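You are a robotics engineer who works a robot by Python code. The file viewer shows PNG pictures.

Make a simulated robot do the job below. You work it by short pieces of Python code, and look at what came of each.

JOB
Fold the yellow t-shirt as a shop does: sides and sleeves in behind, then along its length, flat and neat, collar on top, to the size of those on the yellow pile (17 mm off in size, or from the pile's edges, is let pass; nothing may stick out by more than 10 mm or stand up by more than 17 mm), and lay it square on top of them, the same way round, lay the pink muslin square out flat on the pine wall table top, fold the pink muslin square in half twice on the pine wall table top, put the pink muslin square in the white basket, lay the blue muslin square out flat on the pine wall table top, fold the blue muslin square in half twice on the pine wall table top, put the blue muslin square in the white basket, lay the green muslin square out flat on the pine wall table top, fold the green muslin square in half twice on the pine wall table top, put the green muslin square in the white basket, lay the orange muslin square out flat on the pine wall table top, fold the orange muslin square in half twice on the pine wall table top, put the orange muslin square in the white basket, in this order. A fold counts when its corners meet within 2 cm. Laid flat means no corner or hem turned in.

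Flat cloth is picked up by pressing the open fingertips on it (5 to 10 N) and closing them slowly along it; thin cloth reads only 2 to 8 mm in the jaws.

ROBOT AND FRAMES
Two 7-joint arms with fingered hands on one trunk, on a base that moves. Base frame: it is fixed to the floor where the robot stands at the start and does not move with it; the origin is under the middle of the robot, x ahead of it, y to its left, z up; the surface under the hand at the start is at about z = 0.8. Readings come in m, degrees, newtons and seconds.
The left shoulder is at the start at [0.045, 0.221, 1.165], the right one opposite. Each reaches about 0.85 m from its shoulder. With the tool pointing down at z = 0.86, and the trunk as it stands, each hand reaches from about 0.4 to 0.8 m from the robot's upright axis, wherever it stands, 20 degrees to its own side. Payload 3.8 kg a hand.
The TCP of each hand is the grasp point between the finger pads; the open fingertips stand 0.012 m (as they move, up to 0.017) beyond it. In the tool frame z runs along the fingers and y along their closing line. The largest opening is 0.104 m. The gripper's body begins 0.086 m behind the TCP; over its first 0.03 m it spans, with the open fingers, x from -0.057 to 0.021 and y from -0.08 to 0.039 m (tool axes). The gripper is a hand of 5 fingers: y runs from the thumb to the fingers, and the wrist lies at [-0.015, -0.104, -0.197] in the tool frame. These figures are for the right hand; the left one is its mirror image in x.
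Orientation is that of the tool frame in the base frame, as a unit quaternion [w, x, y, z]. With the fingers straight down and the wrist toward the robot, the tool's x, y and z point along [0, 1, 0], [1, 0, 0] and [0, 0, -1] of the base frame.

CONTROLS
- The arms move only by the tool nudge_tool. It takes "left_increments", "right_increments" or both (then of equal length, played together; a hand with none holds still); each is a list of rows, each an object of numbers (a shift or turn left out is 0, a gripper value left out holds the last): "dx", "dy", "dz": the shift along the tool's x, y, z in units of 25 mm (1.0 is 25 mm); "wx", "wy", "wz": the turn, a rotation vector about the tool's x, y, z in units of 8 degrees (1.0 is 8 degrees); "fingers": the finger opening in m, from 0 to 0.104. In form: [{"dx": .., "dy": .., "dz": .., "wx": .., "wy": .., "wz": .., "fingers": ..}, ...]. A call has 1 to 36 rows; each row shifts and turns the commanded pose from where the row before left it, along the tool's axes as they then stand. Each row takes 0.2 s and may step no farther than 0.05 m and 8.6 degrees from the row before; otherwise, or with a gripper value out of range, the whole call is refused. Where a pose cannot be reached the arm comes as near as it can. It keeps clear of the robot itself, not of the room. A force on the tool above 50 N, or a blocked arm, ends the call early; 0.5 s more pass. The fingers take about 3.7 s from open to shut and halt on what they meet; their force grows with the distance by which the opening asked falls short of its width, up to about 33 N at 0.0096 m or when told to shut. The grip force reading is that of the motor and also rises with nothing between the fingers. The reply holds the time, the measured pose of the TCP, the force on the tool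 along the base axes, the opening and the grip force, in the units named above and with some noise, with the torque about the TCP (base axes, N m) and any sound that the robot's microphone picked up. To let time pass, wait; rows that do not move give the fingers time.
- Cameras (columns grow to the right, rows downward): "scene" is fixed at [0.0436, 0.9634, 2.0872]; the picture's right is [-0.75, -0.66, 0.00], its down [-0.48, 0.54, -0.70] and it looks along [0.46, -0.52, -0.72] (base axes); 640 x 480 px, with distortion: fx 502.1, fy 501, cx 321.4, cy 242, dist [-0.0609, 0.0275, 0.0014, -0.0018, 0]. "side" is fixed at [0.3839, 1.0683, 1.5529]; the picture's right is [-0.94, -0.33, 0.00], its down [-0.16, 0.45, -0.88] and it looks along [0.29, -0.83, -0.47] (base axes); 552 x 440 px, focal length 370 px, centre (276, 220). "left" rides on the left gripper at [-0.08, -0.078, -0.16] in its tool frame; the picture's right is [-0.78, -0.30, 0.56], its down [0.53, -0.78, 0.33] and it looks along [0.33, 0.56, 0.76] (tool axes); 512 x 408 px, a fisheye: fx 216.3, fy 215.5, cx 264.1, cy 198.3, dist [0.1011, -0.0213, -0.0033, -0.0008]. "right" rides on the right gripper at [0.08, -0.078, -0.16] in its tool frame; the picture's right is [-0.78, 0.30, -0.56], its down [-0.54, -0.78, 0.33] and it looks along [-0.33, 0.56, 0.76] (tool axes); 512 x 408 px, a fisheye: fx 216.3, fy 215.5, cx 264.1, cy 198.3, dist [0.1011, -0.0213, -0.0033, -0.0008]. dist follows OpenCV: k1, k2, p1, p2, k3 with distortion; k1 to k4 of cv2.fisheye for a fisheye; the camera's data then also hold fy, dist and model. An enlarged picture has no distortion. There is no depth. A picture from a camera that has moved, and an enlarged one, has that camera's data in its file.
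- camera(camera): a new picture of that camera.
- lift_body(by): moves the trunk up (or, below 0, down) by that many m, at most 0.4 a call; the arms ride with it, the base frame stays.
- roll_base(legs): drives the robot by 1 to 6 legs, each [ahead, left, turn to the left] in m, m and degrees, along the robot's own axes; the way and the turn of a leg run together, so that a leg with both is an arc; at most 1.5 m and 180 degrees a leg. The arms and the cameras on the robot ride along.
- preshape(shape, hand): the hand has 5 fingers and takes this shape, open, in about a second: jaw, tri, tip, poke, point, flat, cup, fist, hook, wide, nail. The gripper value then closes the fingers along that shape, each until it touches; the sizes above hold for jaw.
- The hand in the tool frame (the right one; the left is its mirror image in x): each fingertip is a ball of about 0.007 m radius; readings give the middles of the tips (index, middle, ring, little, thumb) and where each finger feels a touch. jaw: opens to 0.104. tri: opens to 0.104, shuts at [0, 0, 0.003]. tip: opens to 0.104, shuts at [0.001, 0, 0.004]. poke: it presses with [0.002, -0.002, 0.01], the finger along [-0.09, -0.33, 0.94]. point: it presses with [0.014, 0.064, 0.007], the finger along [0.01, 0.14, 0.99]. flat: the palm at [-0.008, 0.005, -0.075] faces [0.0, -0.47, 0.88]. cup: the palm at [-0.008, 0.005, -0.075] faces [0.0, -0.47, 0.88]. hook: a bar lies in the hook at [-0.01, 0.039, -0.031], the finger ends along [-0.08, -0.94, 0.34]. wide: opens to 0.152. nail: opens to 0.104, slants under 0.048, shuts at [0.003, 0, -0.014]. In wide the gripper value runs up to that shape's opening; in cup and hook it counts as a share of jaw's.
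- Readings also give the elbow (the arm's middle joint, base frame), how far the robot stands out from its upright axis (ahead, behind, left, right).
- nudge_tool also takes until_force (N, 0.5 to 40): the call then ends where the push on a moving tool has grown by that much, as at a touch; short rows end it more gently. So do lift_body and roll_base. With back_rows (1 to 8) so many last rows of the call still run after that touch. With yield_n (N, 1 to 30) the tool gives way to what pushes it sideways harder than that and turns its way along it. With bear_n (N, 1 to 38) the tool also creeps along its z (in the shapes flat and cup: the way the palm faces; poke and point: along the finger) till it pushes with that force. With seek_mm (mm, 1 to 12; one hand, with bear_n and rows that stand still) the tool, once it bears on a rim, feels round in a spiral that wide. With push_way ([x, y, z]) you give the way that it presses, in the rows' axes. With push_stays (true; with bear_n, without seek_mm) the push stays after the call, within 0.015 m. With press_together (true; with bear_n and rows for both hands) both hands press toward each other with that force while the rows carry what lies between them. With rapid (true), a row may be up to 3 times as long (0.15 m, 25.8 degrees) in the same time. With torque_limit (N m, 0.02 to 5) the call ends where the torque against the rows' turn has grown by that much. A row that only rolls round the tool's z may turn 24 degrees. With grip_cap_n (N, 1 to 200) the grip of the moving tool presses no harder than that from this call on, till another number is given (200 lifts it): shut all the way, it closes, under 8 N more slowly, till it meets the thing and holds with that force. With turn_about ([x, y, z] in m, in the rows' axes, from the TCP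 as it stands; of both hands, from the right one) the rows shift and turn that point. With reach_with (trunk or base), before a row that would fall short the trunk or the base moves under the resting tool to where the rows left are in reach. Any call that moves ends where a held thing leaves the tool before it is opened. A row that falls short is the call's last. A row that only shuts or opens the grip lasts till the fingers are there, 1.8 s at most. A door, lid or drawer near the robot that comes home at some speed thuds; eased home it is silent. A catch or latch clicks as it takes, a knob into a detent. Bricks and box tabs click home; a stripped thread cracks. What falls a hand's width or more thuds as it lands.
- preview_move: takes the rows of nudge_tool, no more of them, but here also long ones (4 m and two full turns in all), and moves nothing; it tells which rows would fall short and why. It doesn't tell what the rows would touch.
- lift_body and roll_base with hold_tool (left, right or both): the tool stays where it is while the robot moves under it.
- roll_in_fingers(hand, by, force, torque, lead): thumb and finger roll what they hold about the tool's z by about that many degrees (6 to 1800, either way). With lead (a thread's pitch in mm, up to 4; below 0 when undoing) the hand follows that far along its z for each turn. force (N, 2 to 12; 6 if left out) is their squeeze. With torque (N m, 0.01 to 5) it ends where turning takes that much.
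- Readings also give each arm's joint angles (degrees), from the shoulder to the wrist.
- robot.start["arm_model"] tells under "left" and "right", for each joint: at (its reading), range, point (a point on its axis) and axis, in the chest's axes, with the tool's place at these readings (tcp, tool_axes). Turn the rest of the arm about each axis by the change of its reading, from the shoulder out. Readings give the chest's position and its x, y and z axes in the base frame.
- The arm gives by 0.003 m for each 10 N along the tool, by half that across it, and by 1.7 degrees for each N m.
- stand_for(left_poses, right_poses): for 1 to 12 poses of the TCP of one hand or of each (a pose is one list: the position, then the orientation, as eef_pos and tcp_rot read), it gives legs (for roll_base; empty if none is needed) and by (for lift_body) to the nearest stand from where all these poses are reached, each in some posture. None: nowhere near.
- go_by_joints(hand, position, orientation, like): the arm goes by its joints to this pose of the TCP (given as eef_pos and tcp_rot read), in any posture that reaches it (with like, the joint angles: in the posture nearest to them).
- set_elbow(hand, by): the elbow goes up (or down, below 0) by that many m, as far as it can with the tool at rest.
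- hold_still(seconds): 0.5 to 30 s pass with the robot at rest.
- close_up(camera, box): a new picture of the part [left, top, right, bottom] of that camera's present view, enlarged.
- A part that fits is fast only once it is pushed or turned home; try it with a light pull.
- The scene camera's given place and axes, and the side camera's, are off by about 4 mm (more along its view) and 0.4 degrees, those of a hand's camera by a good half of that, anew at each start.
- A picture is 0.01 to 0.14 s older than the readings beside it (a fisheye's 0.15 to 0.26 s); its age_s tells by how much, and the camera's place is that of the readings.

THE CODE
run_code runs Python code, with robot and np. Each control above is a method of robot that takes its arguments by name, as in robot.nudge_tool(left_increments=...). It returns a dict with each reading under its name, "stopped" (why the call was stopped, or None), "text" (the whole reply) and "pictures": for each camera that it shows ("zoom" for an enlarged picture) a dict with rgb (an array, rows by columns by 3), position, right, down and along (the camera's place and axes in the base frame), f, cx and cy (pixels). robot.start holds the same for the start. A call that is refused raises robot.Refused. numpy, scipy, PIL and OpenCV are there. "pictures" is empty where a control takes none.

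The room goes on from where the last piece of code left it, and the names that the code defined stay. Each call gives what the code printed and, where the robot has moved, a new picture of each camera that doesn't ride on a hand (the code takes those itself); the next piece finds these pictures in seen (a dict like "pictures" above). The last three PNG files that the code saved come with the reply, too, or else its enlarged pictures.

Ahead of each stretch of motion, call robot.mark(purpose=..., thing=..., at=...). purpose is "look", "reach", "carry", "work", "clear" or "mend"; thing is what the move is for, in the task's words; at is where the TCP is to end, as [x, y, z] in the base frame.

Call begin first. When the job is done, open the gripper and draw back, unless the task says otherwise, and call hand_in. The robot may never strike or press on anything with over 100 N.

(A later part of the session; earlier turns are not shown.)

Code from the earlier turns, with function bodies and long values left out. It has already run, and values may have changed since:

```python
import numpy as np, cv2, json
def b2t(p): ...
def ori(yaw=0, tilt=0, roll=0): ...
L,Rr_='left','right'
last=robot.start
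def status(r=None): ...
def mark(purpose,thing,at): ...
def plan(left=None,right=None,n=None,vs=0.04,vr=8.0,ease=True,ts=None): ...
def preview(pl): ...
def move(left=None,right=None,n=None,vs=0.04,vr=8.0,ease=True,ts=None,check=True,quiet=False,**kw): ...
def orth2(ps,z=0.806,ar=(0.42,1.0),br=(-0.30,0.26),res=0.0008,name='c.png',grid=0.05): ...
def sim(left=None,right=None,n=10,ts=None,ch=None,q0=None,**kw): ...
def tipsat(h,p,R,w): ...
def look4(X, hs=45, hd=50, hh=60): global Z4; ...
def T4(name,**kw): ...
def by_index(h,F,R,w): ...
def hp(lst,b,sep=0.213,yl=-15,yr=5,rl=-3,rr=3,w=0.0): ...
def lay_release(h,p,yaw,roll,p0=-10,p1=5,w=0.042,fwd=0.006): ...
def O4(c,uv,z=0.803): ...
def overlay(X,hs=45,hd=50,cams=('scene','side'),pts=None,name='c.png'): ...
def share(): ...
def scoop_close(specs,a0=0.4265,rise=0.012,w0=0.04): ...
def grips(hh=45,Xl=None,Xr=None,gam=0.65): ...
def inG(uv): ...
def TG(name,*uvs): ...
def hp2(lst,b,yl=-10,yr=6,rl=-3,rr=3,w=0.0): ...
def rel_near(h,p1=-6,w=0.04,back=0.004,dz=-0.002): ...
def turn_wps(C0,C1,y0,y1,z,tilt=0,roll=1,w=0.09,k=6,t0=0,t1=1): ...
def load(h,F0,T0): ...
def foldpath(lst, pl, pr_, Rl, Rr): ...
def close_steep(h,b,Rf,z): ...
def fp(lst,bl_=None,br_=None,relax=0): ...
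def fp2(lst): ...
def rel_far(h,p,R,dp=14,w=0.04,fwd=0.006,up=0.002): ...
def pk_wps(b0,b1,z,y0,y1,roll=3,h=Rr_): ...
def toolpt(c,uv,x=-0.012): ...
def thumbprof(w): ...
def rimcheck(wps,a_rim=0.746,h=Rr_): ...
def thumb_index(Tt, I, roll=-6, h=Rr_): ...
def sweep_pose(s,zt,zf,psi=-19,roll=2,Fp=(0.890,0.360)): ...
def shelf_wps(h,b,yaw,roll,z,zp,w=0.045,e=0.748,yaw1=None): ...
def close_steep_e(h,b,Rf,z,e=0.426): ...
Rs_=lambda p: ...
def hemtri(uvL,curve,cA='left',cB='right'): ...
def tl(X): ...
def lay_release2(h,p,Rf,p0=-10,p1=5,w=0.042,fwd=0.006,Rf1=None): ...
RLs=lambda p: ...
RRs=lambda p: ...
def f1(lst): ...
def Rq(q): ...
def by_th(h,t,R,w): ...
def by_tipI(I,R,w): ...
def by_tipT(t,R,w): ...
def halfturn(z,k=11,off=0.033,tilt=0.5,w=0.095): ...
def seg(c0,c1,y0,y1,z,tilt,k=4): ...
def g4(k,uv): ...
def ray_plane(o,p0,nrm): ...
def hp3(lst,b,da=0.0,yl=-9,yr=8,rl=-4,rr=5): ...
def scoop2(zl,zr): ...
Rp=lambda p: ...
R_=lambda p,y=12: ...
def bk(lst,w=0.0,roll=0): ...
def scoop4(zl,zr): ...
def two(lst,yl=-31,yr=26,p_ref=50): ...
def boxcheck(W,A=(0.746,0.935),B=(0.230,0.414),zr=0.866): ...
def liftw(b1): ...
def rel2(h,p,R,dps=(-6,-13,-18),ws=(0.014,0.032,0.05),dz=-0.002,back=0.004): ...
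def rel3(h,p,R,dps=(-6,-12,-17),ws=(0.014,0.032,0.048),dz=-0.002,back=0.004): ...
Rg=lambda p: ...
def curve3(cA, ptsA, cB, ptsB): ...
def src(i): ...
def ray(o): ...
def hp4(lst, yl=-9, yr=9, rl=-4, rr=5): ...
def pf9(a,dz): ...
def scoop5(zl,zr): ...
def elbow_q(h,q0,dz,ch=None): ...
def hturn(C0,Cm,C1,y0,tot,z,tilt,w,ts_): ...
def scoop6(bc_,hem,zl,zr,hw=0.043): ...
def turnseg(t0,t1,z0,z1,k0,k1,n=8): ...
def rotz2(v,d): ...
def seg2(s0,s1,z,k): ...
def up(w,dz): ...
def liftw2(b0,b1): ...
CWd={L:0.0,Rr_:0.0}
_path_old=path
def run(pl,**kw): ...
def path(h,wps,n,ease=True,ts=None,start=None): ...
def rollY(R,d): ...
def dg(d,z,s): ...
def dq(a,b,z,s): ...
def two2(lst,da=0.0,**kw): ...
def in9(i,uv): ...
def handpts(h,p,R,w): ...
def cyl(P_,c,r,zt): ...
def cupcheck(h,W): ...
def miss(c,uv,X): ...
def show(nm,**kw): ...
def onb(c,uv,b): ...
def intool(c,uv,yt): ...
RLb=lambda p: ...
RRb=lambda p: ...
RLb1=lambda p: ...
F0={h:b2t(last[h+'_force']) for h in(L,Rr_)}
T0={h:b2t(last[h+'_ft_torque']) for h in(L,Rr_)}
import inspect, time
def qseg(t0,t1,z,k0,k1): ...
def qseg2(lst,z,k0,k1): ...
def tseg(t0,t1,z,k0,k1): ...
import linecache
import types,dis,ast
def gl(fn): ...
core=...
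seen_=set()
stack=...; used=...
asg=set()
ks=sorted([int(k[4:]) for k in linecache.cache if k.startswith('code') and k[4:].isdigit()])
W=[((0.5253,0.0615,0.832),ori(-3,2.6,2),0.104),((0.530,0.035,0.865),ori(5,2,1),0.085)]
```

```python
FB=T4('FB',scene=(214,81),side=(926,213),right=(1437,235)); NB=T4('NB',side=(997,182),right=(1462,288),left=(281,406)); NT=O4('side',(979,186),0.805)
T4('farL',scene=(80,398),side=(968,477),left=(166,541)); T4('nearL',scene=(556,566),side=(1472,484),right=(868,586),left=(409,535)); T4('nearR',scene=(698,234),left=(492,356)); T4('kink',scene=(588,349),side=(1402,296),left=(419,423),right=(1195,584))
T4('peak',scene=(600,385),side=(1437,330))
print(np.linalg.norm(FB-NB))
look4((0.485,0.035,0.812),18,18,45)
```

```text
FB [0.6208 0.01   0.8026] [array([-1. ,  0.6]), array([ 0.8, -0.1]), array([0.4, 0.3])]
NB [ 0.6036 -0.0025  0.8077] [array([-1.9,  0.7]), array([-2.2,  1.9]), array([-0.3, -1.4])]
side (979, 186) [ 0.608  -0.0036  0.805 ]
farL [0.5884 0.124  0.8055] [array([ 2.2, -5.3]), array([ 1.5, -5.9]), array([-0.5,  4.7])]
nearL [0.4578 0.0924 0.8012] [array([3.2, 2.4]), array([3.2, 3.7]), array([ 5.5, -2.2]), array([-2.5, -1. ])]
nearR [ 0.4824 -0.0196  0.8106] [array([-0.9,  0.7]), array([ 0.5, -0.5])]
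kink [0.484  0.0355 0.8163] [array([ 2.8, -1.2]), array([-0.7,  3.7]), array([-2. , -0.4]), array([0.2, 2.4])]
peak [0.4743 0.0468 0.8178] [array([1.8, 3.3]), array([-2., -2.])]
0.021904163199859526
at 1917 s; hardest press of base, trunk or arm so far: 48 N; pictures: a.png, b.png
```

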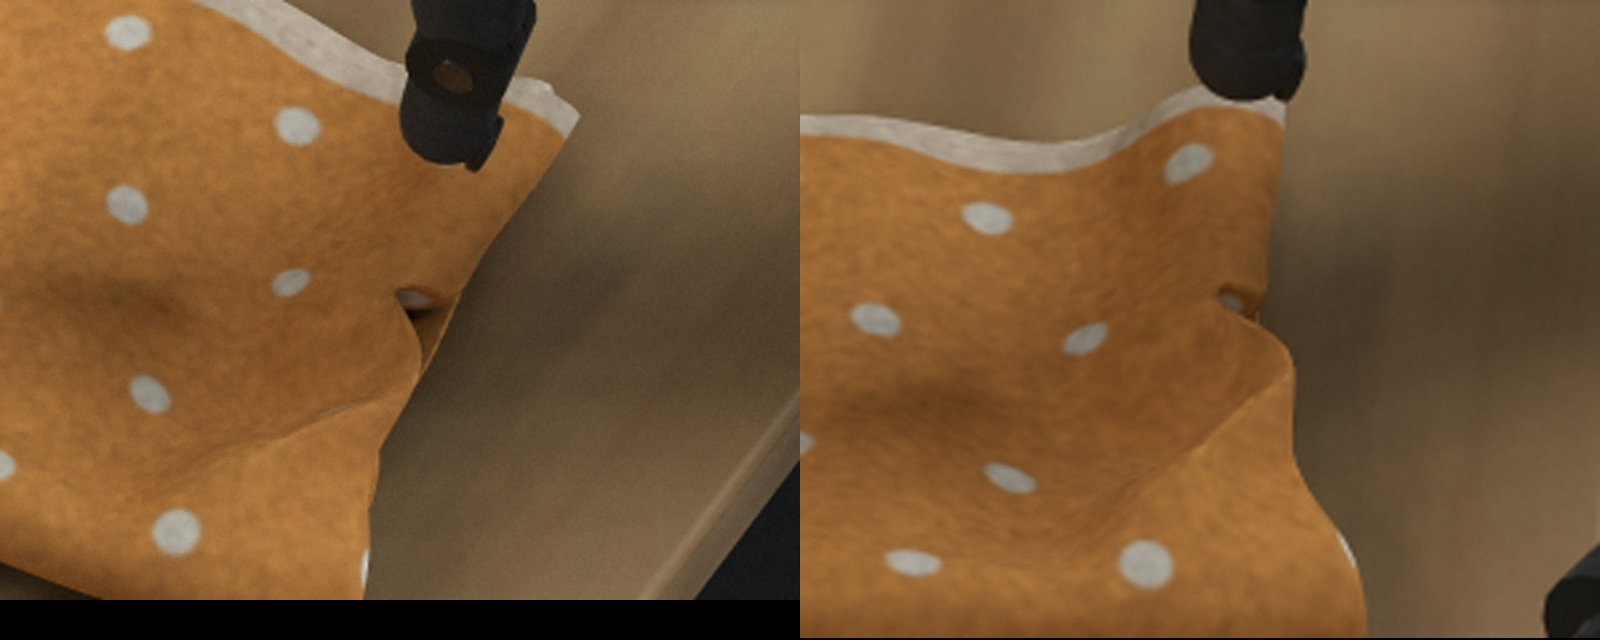

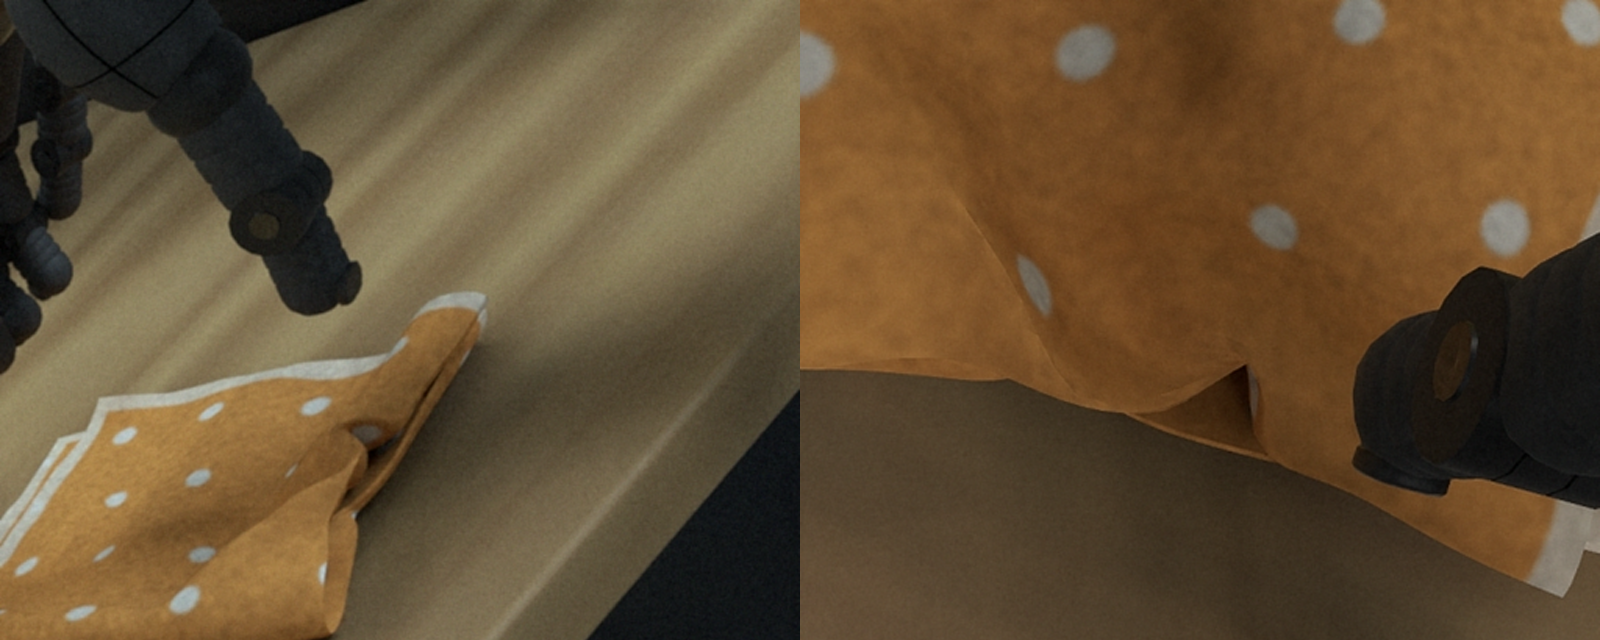

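```python
def path(h,wps,n,ease=True,ts=None,start=None):
    if CWd[h] is not None and (CWd[h]>0 or (len(wps[0])>2 and wps[0][2]==0)):
        w_=last[h+'_width']; last[h+'_width']=float(CWd[h])
        try: return _path_old(h,wps,n,ease,ts,start)
        finally: last[h+'_width']=w_
    return _path_old(h,wps,n,ease,ts,start)
print(CWd)
ys=100; Cs=np.array([0.492,0.035]); ws=0.070
print(tipsat(Rr_,(*Cs,0.809),ori(ys,0.3,1),ws).tolist()); print(tipsat(Rr_,(*Cs,0.809),ori(ys,1.0,1),0.092).tolist())
Wp=[((0.515,0.03,0.862),ori(50,1,1),0.075),((*Cs,0.845),ori(ys-4,0.3,1),ws),((*Cs,0.809),ori(ys,0.3,1),ws)]
s1=sim(right=Wp,n=20); print({k:v for k,v in s1[2].items() if v[0]<0.06})
print([round(x['fingers'],4) for x in plan(right=Wp,n=18)['right_increments']])
```

```text
{'left': 0.06, 'right': 0.085}
[[0.479, 0.075, 0.805], [0.495, 0.078, 0.805], [0.512, 0.082, 0.809], [0.527, 0.084, 0.823], [0.499, -0.007, 0.807]]
[[0.477, 0.086, 0.806], [0.494, 0.089, 0.806], [0.51, 0.093, 0.809], [0.525, 0.094, 0.824], [0.501, -0.018, 0.806]]
err {'right': 0.0001} arm-arm (0.19, 'palm', 'cam', 0) {}
   right [ 54.  23. -62.  45.  97. -73. -93.] sw65 E [ 0.23 -0.14  1.12]
{('right', 'table'): (0.034, 'knuck', 19)}
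[0.0845, 0.0837, 0.0828, 0.0816, 0.0803, 0.0789, 0.0773, 0.0757, 0.0745, 0.0737, 0.0729, 0.0721, 0.0714, 0.0708, 0.0702, 0.07, 0.07, 0.07]
at 1917 s; hardest press of base, trunk or arm so far: 48 N; pictures: none, as the robot has not moved
```

```python
Cs=np.array([0.492,0.039]); ws=0.062; tl_=0.2; zt=0.8100
Wp=[((0.515,0.03,0.862),ori(50,1,1),0.072),((*Cs,0.845),ori(ys-3,tl_,1),ws)]
mark('mend','orange muslin square',(*Cs,zt))
r=move(right=Wp,n=15,quiet=True)
F0[Rr_]=b2t(last['right_force']); T0[Rr_]=b2t(last['right_ft_torque'])
r=move(right=[((*Cs,0.82),ori(ys,tl_,1),ws),((*Cs,zt),ori(ys,tl_,1),ws)],n=7,ts=[0.55,1])
fz,yy=load(Rr_,F0[Rr_],T0[Rr_]); print(last['right_fingertips'])
look4((0.52,0.045,0.81),32,32,80)
```

```text
t 1922.0 base [-0.022  0.177] -0.45 chest z 1.279
  left [0.3938 0.2988 0.9154] ytr [-29.8  28.2  -1.8] w 0.0592 g 0.0 F [-0.1  0.3  0.9] E [0.08 0.66 1.17] sw88 [ 36  70 -77 125 -26 -28  90]
  right [0.4924 0.0394 0.8119] ytr [99.9  0.1  1. ] w 0.0619 g 0.2 F [ 0.6 -0.   3.8] E [ 0.23 -0.14  1.12] sw64 [ 53  23 -61  46  95 -73 -92]
right Fz 4.1 load at tool x,y [ 0.007 -0.028]
[[0.0052, 0.039, 0.0044], [-0.0109, 0.038, 0.0038], [-0.0273, 0.0395, -0.0001], [-0.0422, 0.0398, -0.0135], [-0.0002, -0.0397, 0.0023]]
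at 1922 s; hardest press of base, trunk or arm so far: 48 N; pictures: scene, side, a.png, b.png
```

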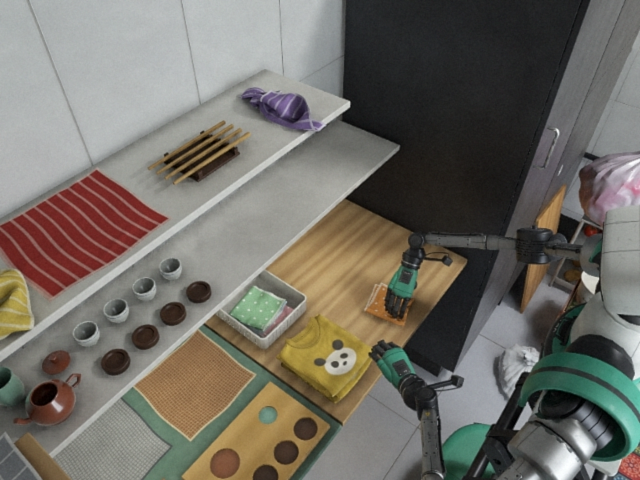

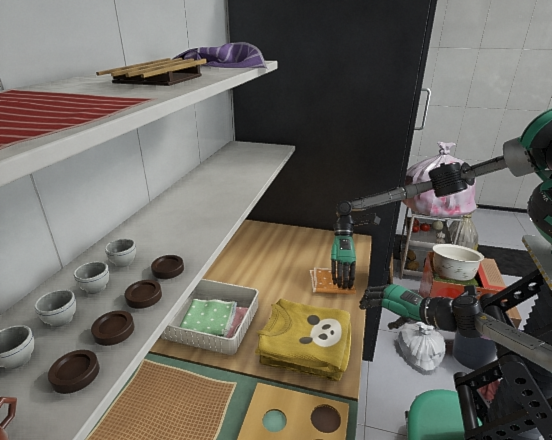

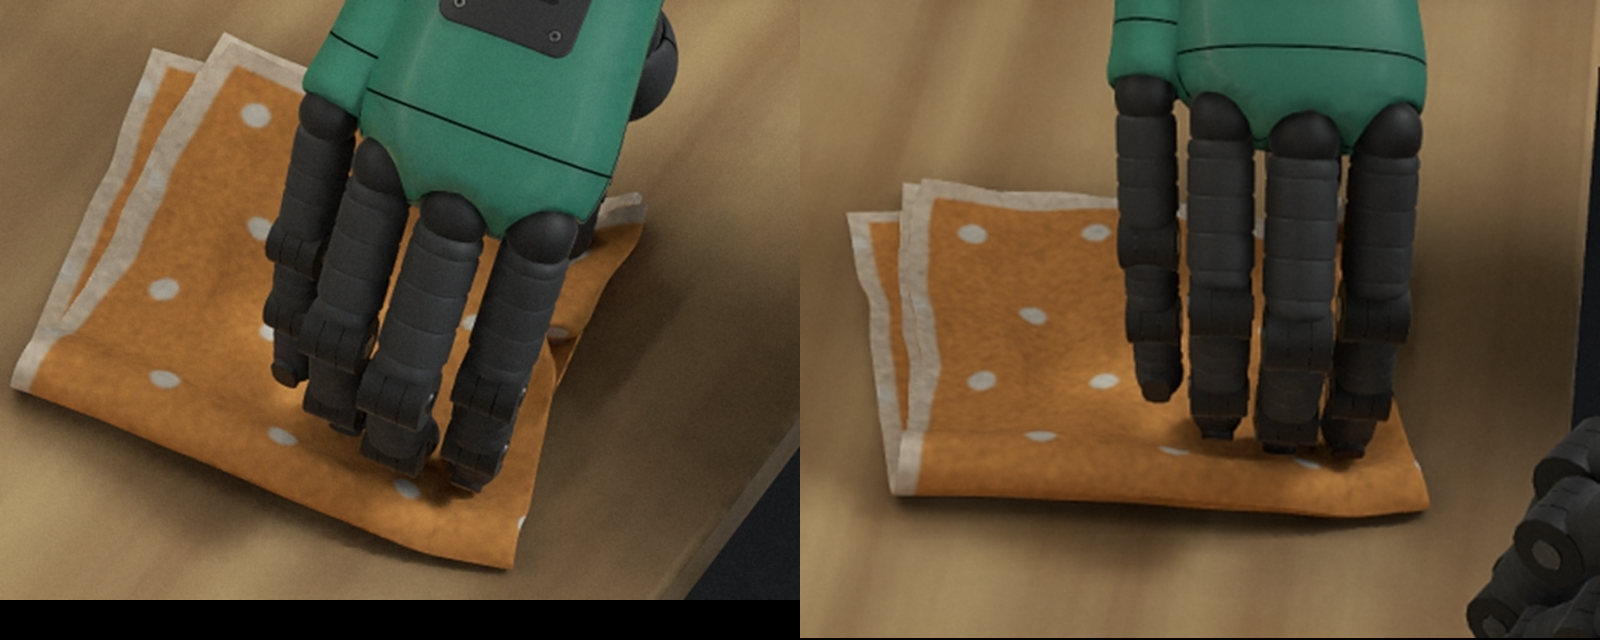

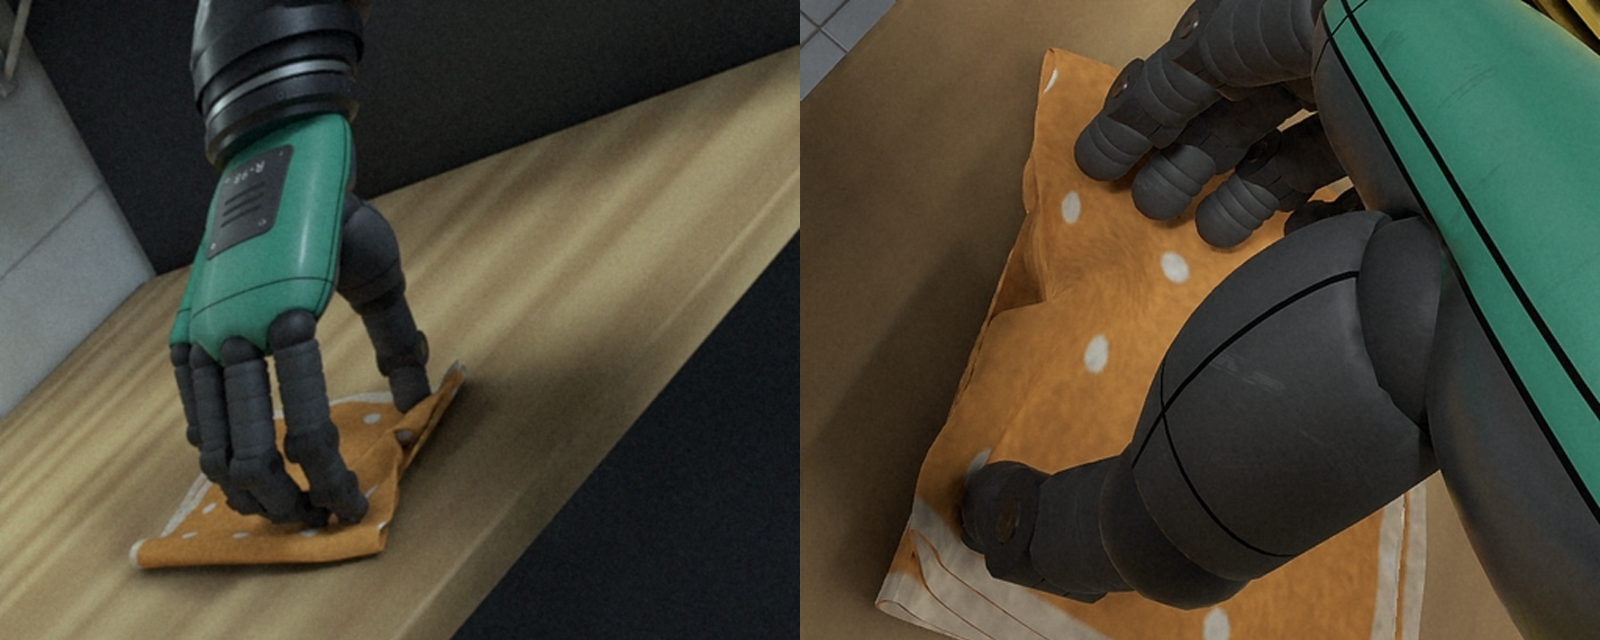

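```python
zt=0.8094; tl_=0.35
r=move(right=[((*Cs,0.8096),ori(ys,0.1,1),0.066),((*Cs,zt),ori(ys,tl_,1),0.079),((*Cs,zt),ori(ys,tl_,1),0.079)],n=7,ease=False,ts=[1/7,5/7,1])
fz,yy=load(Rr_,F0[Rr_],T0[Rr_]); print(last['right_fingertips'])
look4((0.52,0.045,0.81),32,32,80)
```

```text
t 1924.8 base [-0.022  0.177] -0.45 chest z 1.279
  left [0.3936 0.2983 0.9159] ytr [-29.8  28.2  -1.8] w 0.0592 g 0.1 F [-0.1  0.2  0.9] E [0.08 0.66 1.17] sw88 [ 36  70 -77 125 -26 -28  90]
  right [0.4926 0.0374 0.8129] ytr [100.4  -0.3   1. ] w 0.0672 g 5.1 F [ 0.9 -1.9  7.2] E [ 0.23 -0.14  1.12] sw64 [ 54  23 -61  46  95 -73 -93]
right Fz 7.5 load at tool x,y [ 0.003 -0.034]
[[0.0063, 0.037, 0.0052], [-0.0104, 0.0401, 0.004], [-0.0274, 0.0402, 0.0003], [-0.0424, 0.0422, -0.0115], [0.0005, -0.0352, 0.0037]]
at 1925 s; hardest press of base, trunk or arm so far: 48 N; pictures: scene, side, a.png, b.png
```

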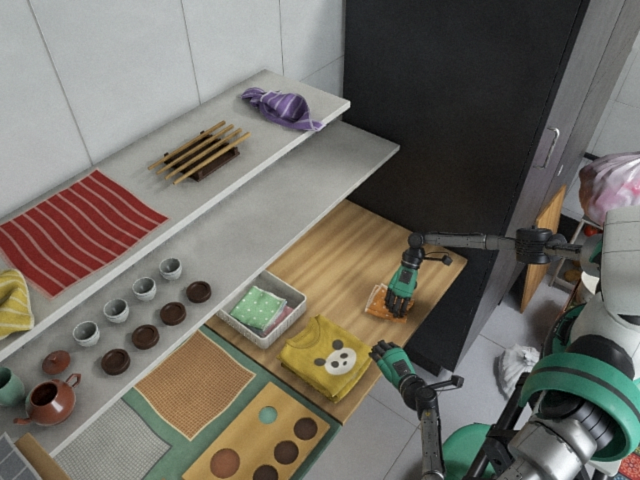

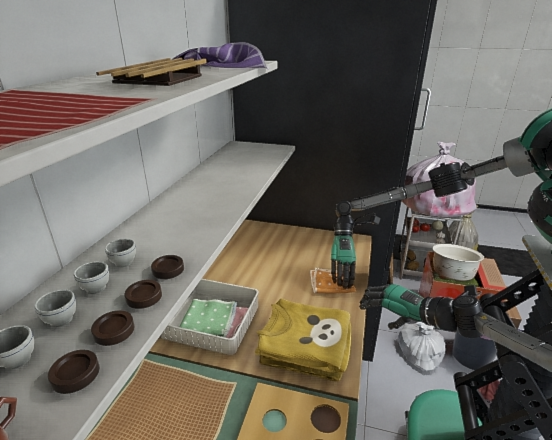

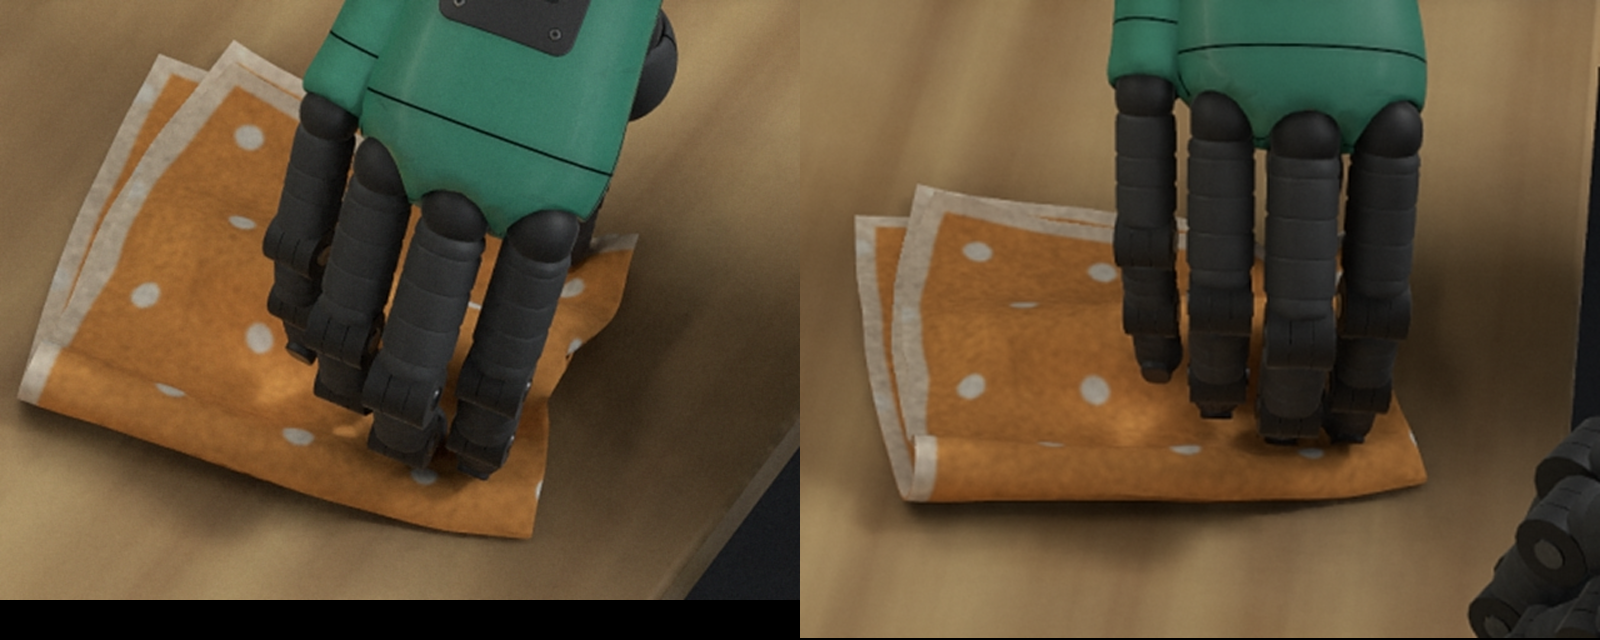

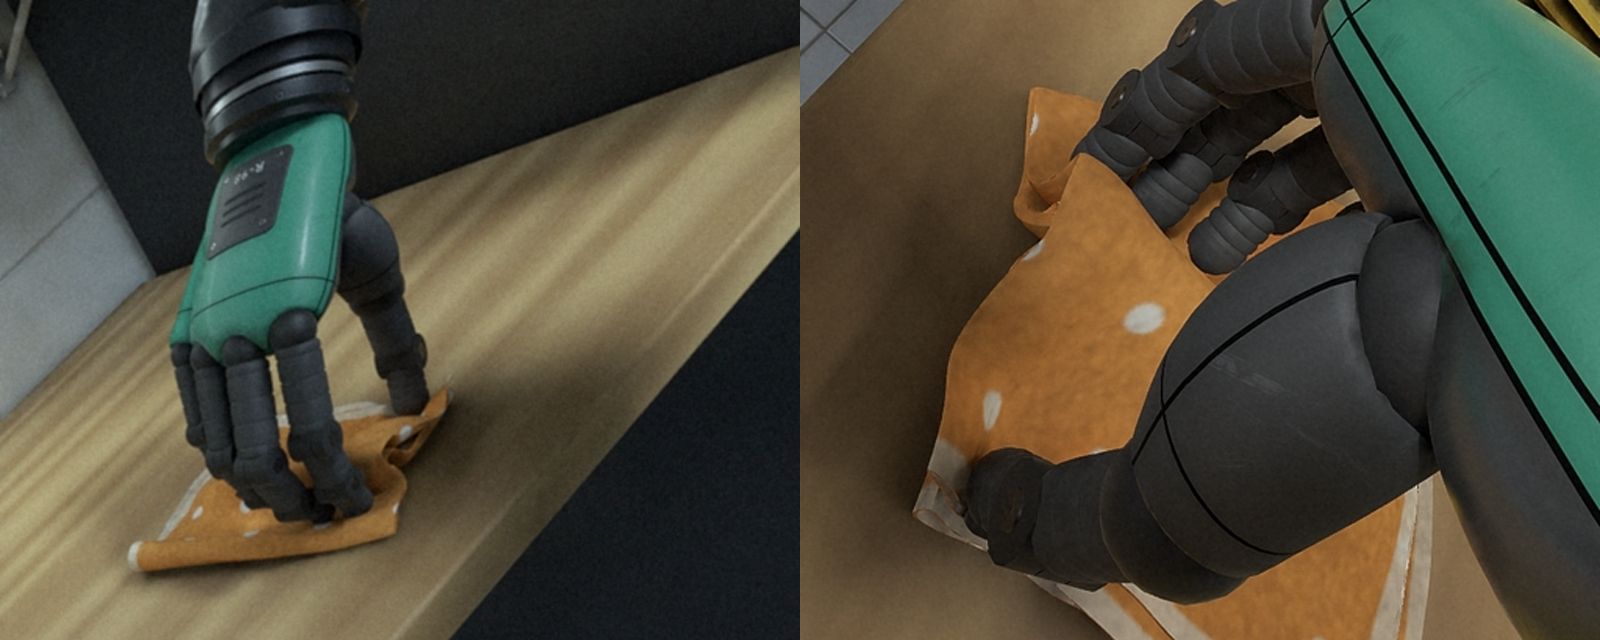

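```python
W=[((*Cs,0.8100),ori(ys,0.0,1),0.104),((Cs[0],Cs[1]-0.001,0.8098),ori(ys,0.3,1),0.104),((Cs[0],Cs[1]-0.001,0.822),ori(ys,0.5,1),0.104),((0.497,0.03,0.855),ori(ys-12,1,1),0.104)]
pl=plan(right=W,n=12,ease=False,ts=[1/12,6/12,8/12,1])
for x in pl['right_increments']: x['fingers']=0.104
print(preview(pl)[:60])
r=run(pl); status()
time.sleep(0.3)
look4((0.53,0.05,0.81),34,34,85)
orth2([Z4['scene'],Z4['side']],0.805,(0.43,0.63),(-0.05,0.15),0.00026,grid=0.02)
```

```text
every row is in reach
t 1928.3 base [-0.022  0.177] -0.45 chest z 1.279
  left [0.3941 0.2983 0.9156] ytr [-29.8  28.2  -1.8] w 0.0592 g 0.1 F [0.  0.2 1. ] E [0.08 0.66 1.17] sw88 [ 36  70 -77 125 -26 -28  90]
  right [0.4961 0.0305 0.8549] ytr [87.8  1.7  1.5] w 0.0966 g 0.0 F [ 0.3  0.1 -0.4] E [ 0.21 -0.18  1.12] sw64 [ 51  32 -57  62  95 -68 -75]
at 1934 s; hardest press of base, trunk or arm so far: 48 N; pictures: scene, side, a.png, b.png, c.png
```

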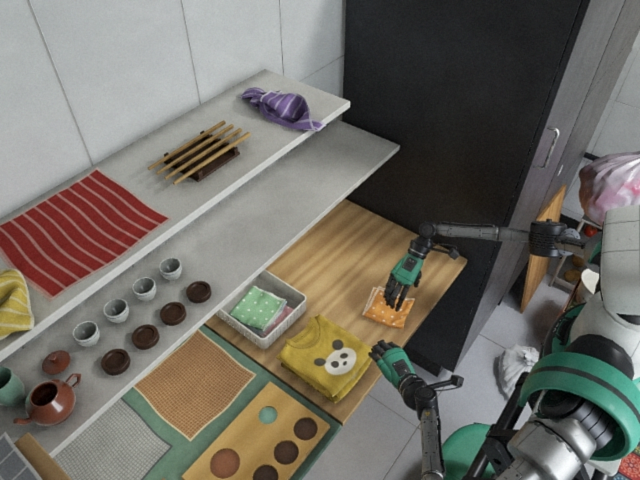

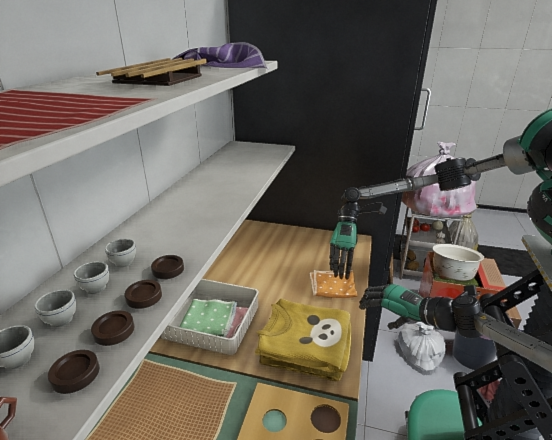

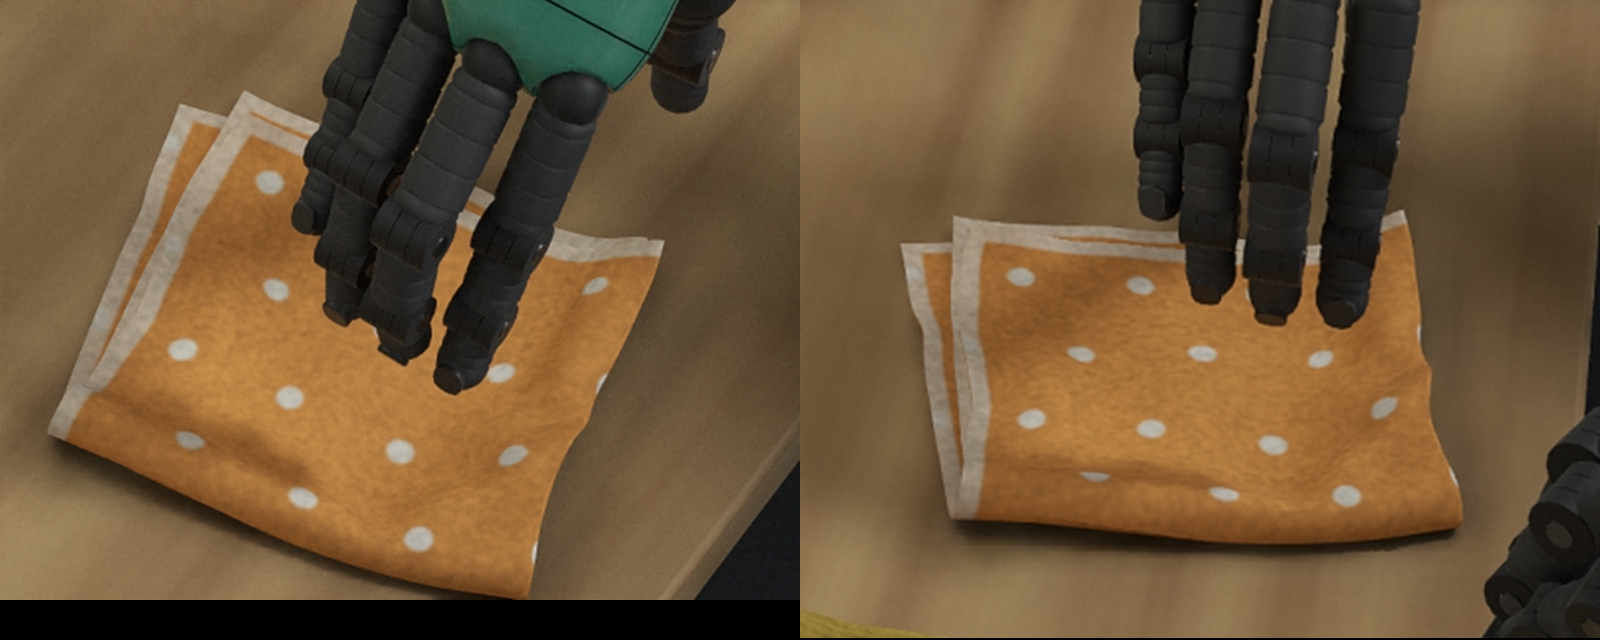

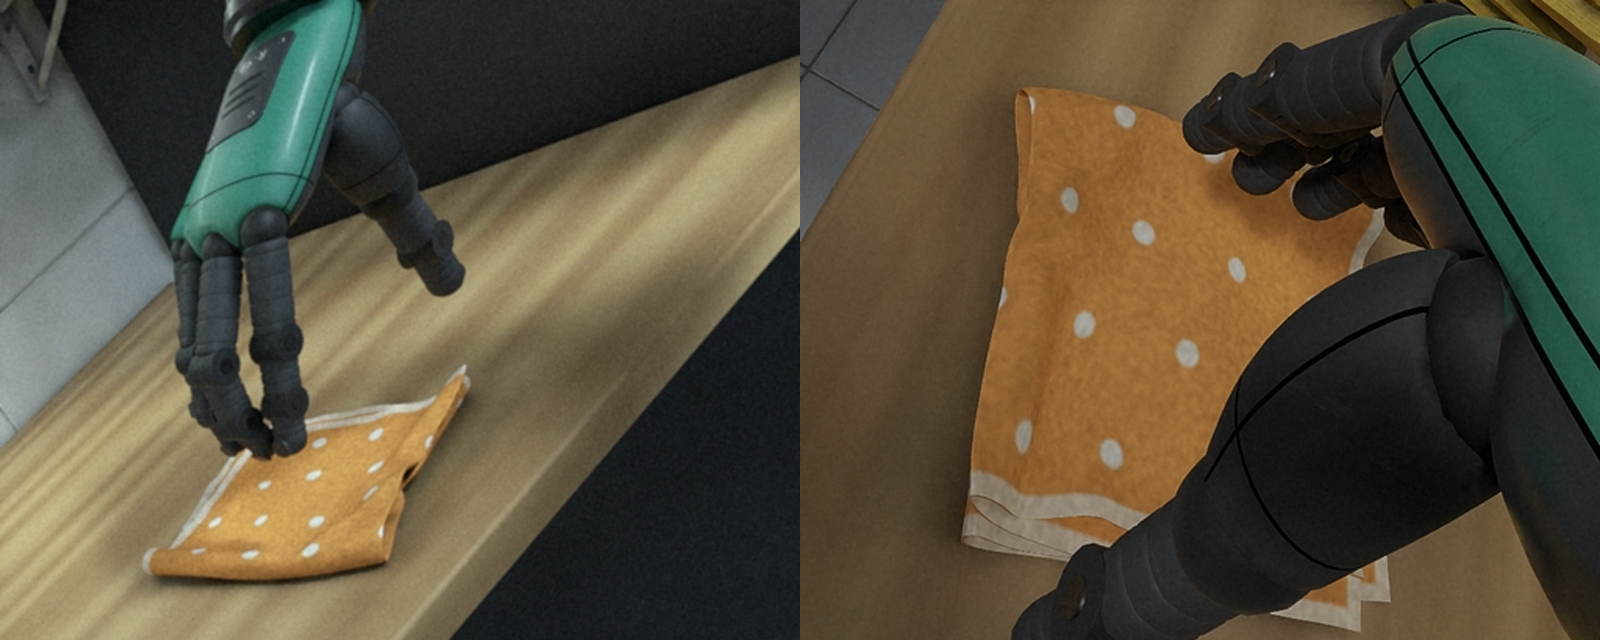

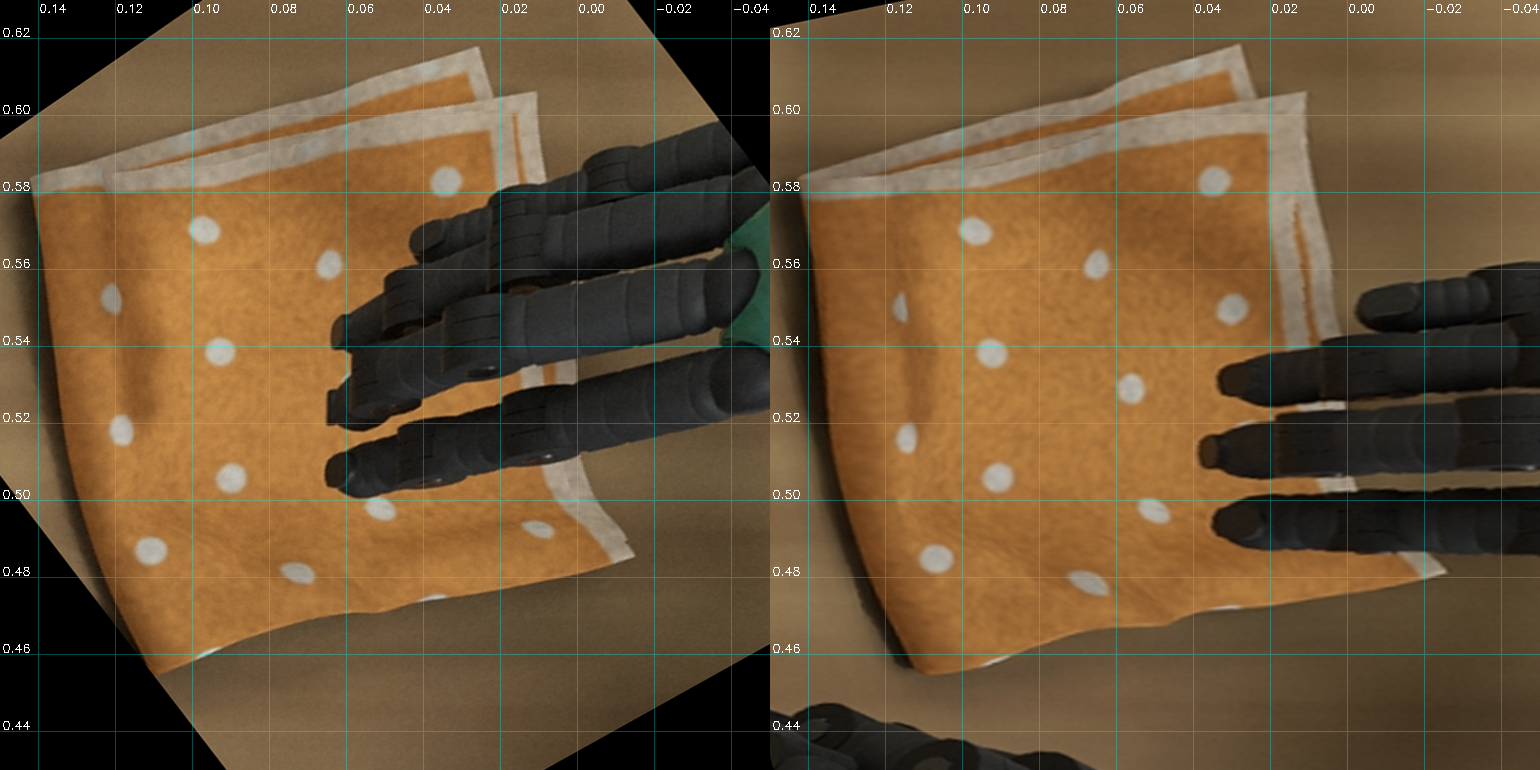

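```python
look4((0.595,0.018,0.804),14,14,36)
```

```text
at 1941 s; hardest press of base, trunk or arm so far: 48 N; pictures: a.png, b.png
```

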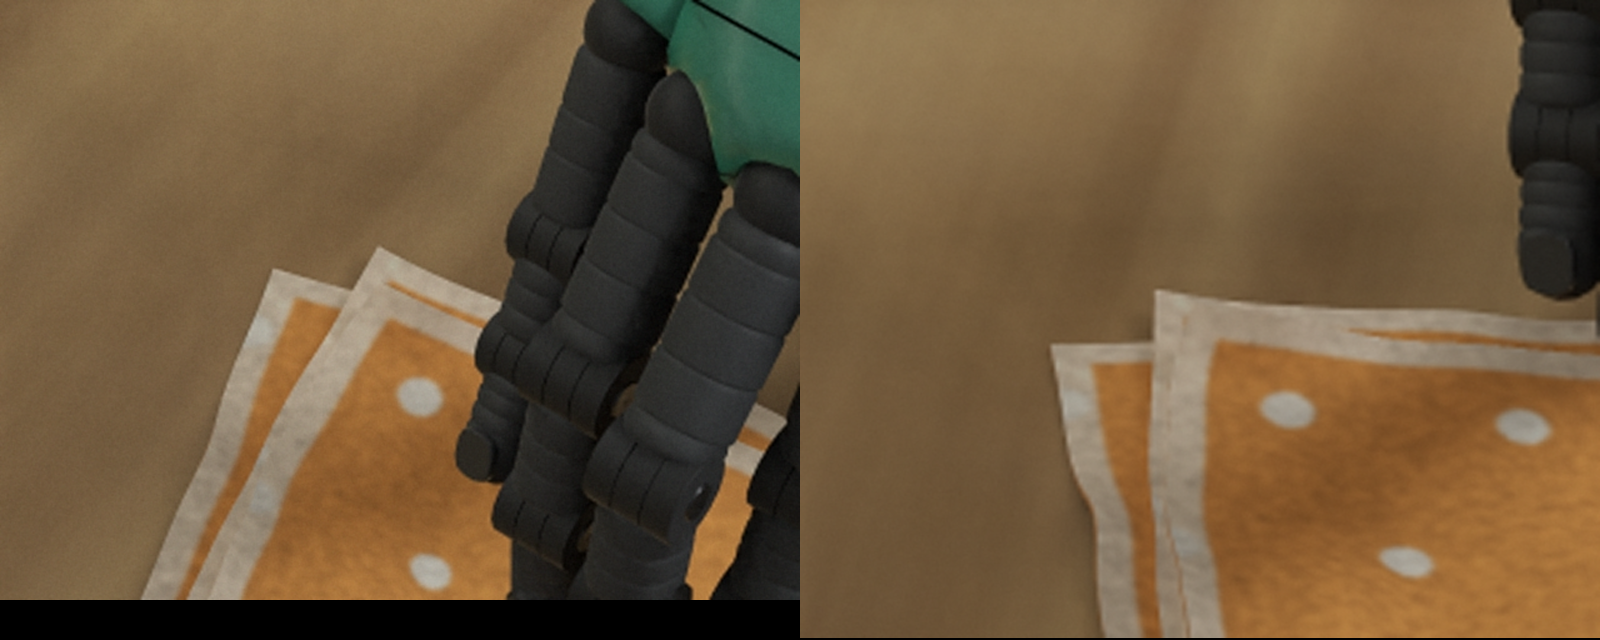

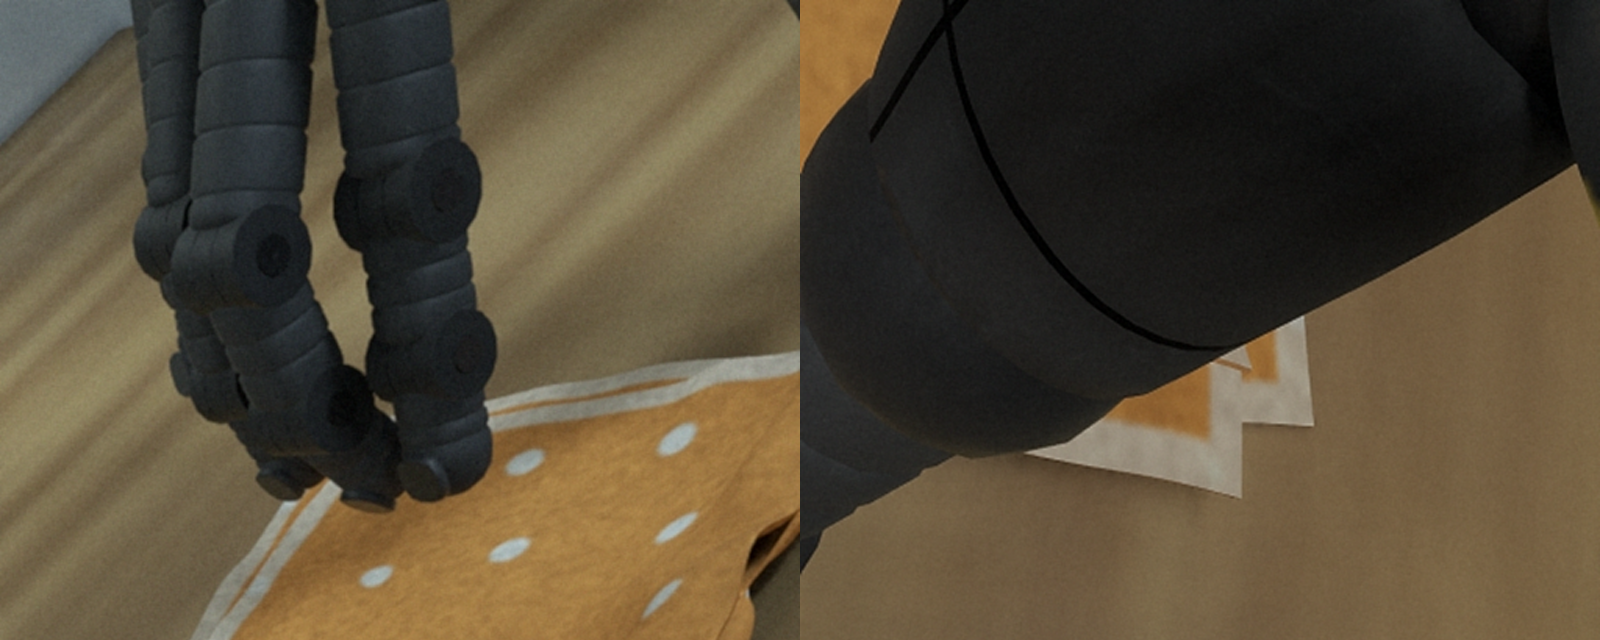

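```python
FB=T4('FB',scene=(274,269),side=(1051,344),right=(1314,425)); NT=T4('NT',scene=(380,247),side=(1155,290),right=(1242,498)); NB=T4('NB',scene=(383,282),right=(1252,371))
print(np.linalg.norm(FB-NT),np.linalg.norm(FB-NB))
O4('scene',(350,289),0.802); O4('right',(1243,422),0.802); O4('right',(1314,425),0.802); O4('right',(1242,498),0.802); O4('right',(1030,453),0.802); O4('scene',(380,247),0.802); O4('scene',(500,300),0.802)
print(last['right_fingertips'],last['right_width'])
Rm=ori(13,-14,0); Xi=np.array([0.596,0.0115,0.8075])
print(tipsat(Rr_,*by_index(Rr_,Xi,Rm,0.0)))
```

```text
FB [0.6195 0.0214 0.7996] [array([ 2.3, -1. ]), array([-0.8,  1.7]), array([ 0.5, -0.9])]
NT [0.6065 0.0086 0.8028] [array([ 1.6, -0.9]), array([-0.5,  1.2]), array([-0., -1.])]
NB [0.5993 0.0203 0.8097] [array([0.4, 0.3]), array([ 0., -0.])]
0.018568573026332136 0.022618555770438975
scene (350, 289) [0.6059 0.0195 0.802 ]
right (1243, 422) [0.6058 0.0169 0.802 ]
right (1314, 425) [0.6172 0.0204 0.802 ]
right (1242, 498) [0.6073 0.0087 0.802 ]
right (1030, 453) [0.5756 0.0033 0.802 ]
scene (380, 247) [0.6068 0.0085 0.802 ]
scene (500, 300) [0.584  0.0058 0.802 ]
[[0.0064, 0.0593, 0.0035], [-0.0113, 0.0586, 0.0038], [-0.0285, 0.06, 0.0003], [-0.0433, 0.0557, -0.0185], [-0.0003, -0.0604, 0.0003]] 0.0966
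[[ 0.596  0.012  0.808]
 [ 0.6   -0.005  0.808]
 [ 0.606 -0.021  0.811]
 [ 0.612 -0.035  0.826]
 [ 0.584  0.002  0.813]]
at 1941 s; hardest press of base, trunk or arm so far: 48 N; pictures: none, as the robot has not moved
```

```python
Rm=ori(13,-14,0); Xi=np.array([0.597,0.0100,0.8075])
W=[((0.535,0.02,0.858),ori(52,-5,1),0.05),by_index(Rr_,Xi+[-0.004,0,0.03],ori(18,-13,0),0.005),by_index(Rr_,Xi+[0,0,0.008],Rm,0.0)]
s1=sim(right=W,n=18); print({k:v for k,v in s1[2].items() if v[0]<0.06})
if s1[0][Rr_]<0.001:
    mark('mend','orange muslin square',W[-1][0])
    r=move(right=W,n=19,ts=[0.4,0.8,1])
    time.sleep(0.6); print(last['right_fingertips'])
    look4((0.597,0.012,0.808),14,14,36)
```

```text
err {'right': 0} arm-arm (0.239, 'knuck', 'cam', 17) {}
   right [ 58.  19. -66.  45.  55. -53.  11.] sw66 E [ 0.24 -0.12  1.13]
{('right', 'table'): (0.039, 'knuck', 17)}
t 1946.9 base [-0.022  0.177] -0.45 chest z 1.279
  left [0.3943 0.2987 0.9155] ytr [-29.8  28.1  -1.9] w 0.0592 g 0.1 F [0.  0.1 1. ] E [0.08 0.66 1.17] sw88 [ 36  70 -77 125 -26 -28  90]
  right [0.5931 0.0026 0.8217] ytr [ 13.4 -13.9  -0. ] w 0.0 g 3.1 F [0.5 0.1 0. ] E [ 0.24 -0.12  1.13] sw66 [ 58  20 -65  45  55 -54  11]
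[[0.0062, 0.0037, 0.0037], [-0.0108, 0.0031, 0.0024], [-0.0264, 0.0028, 0.0004], [-0.0433, 0.0119, -0.0118], [-0.0006, -0.0067, 0.0017]]
at 1947 s; hardest press of base, trunk or arm so far: 48 N; pictures: scene, side, a.png, b.png
```

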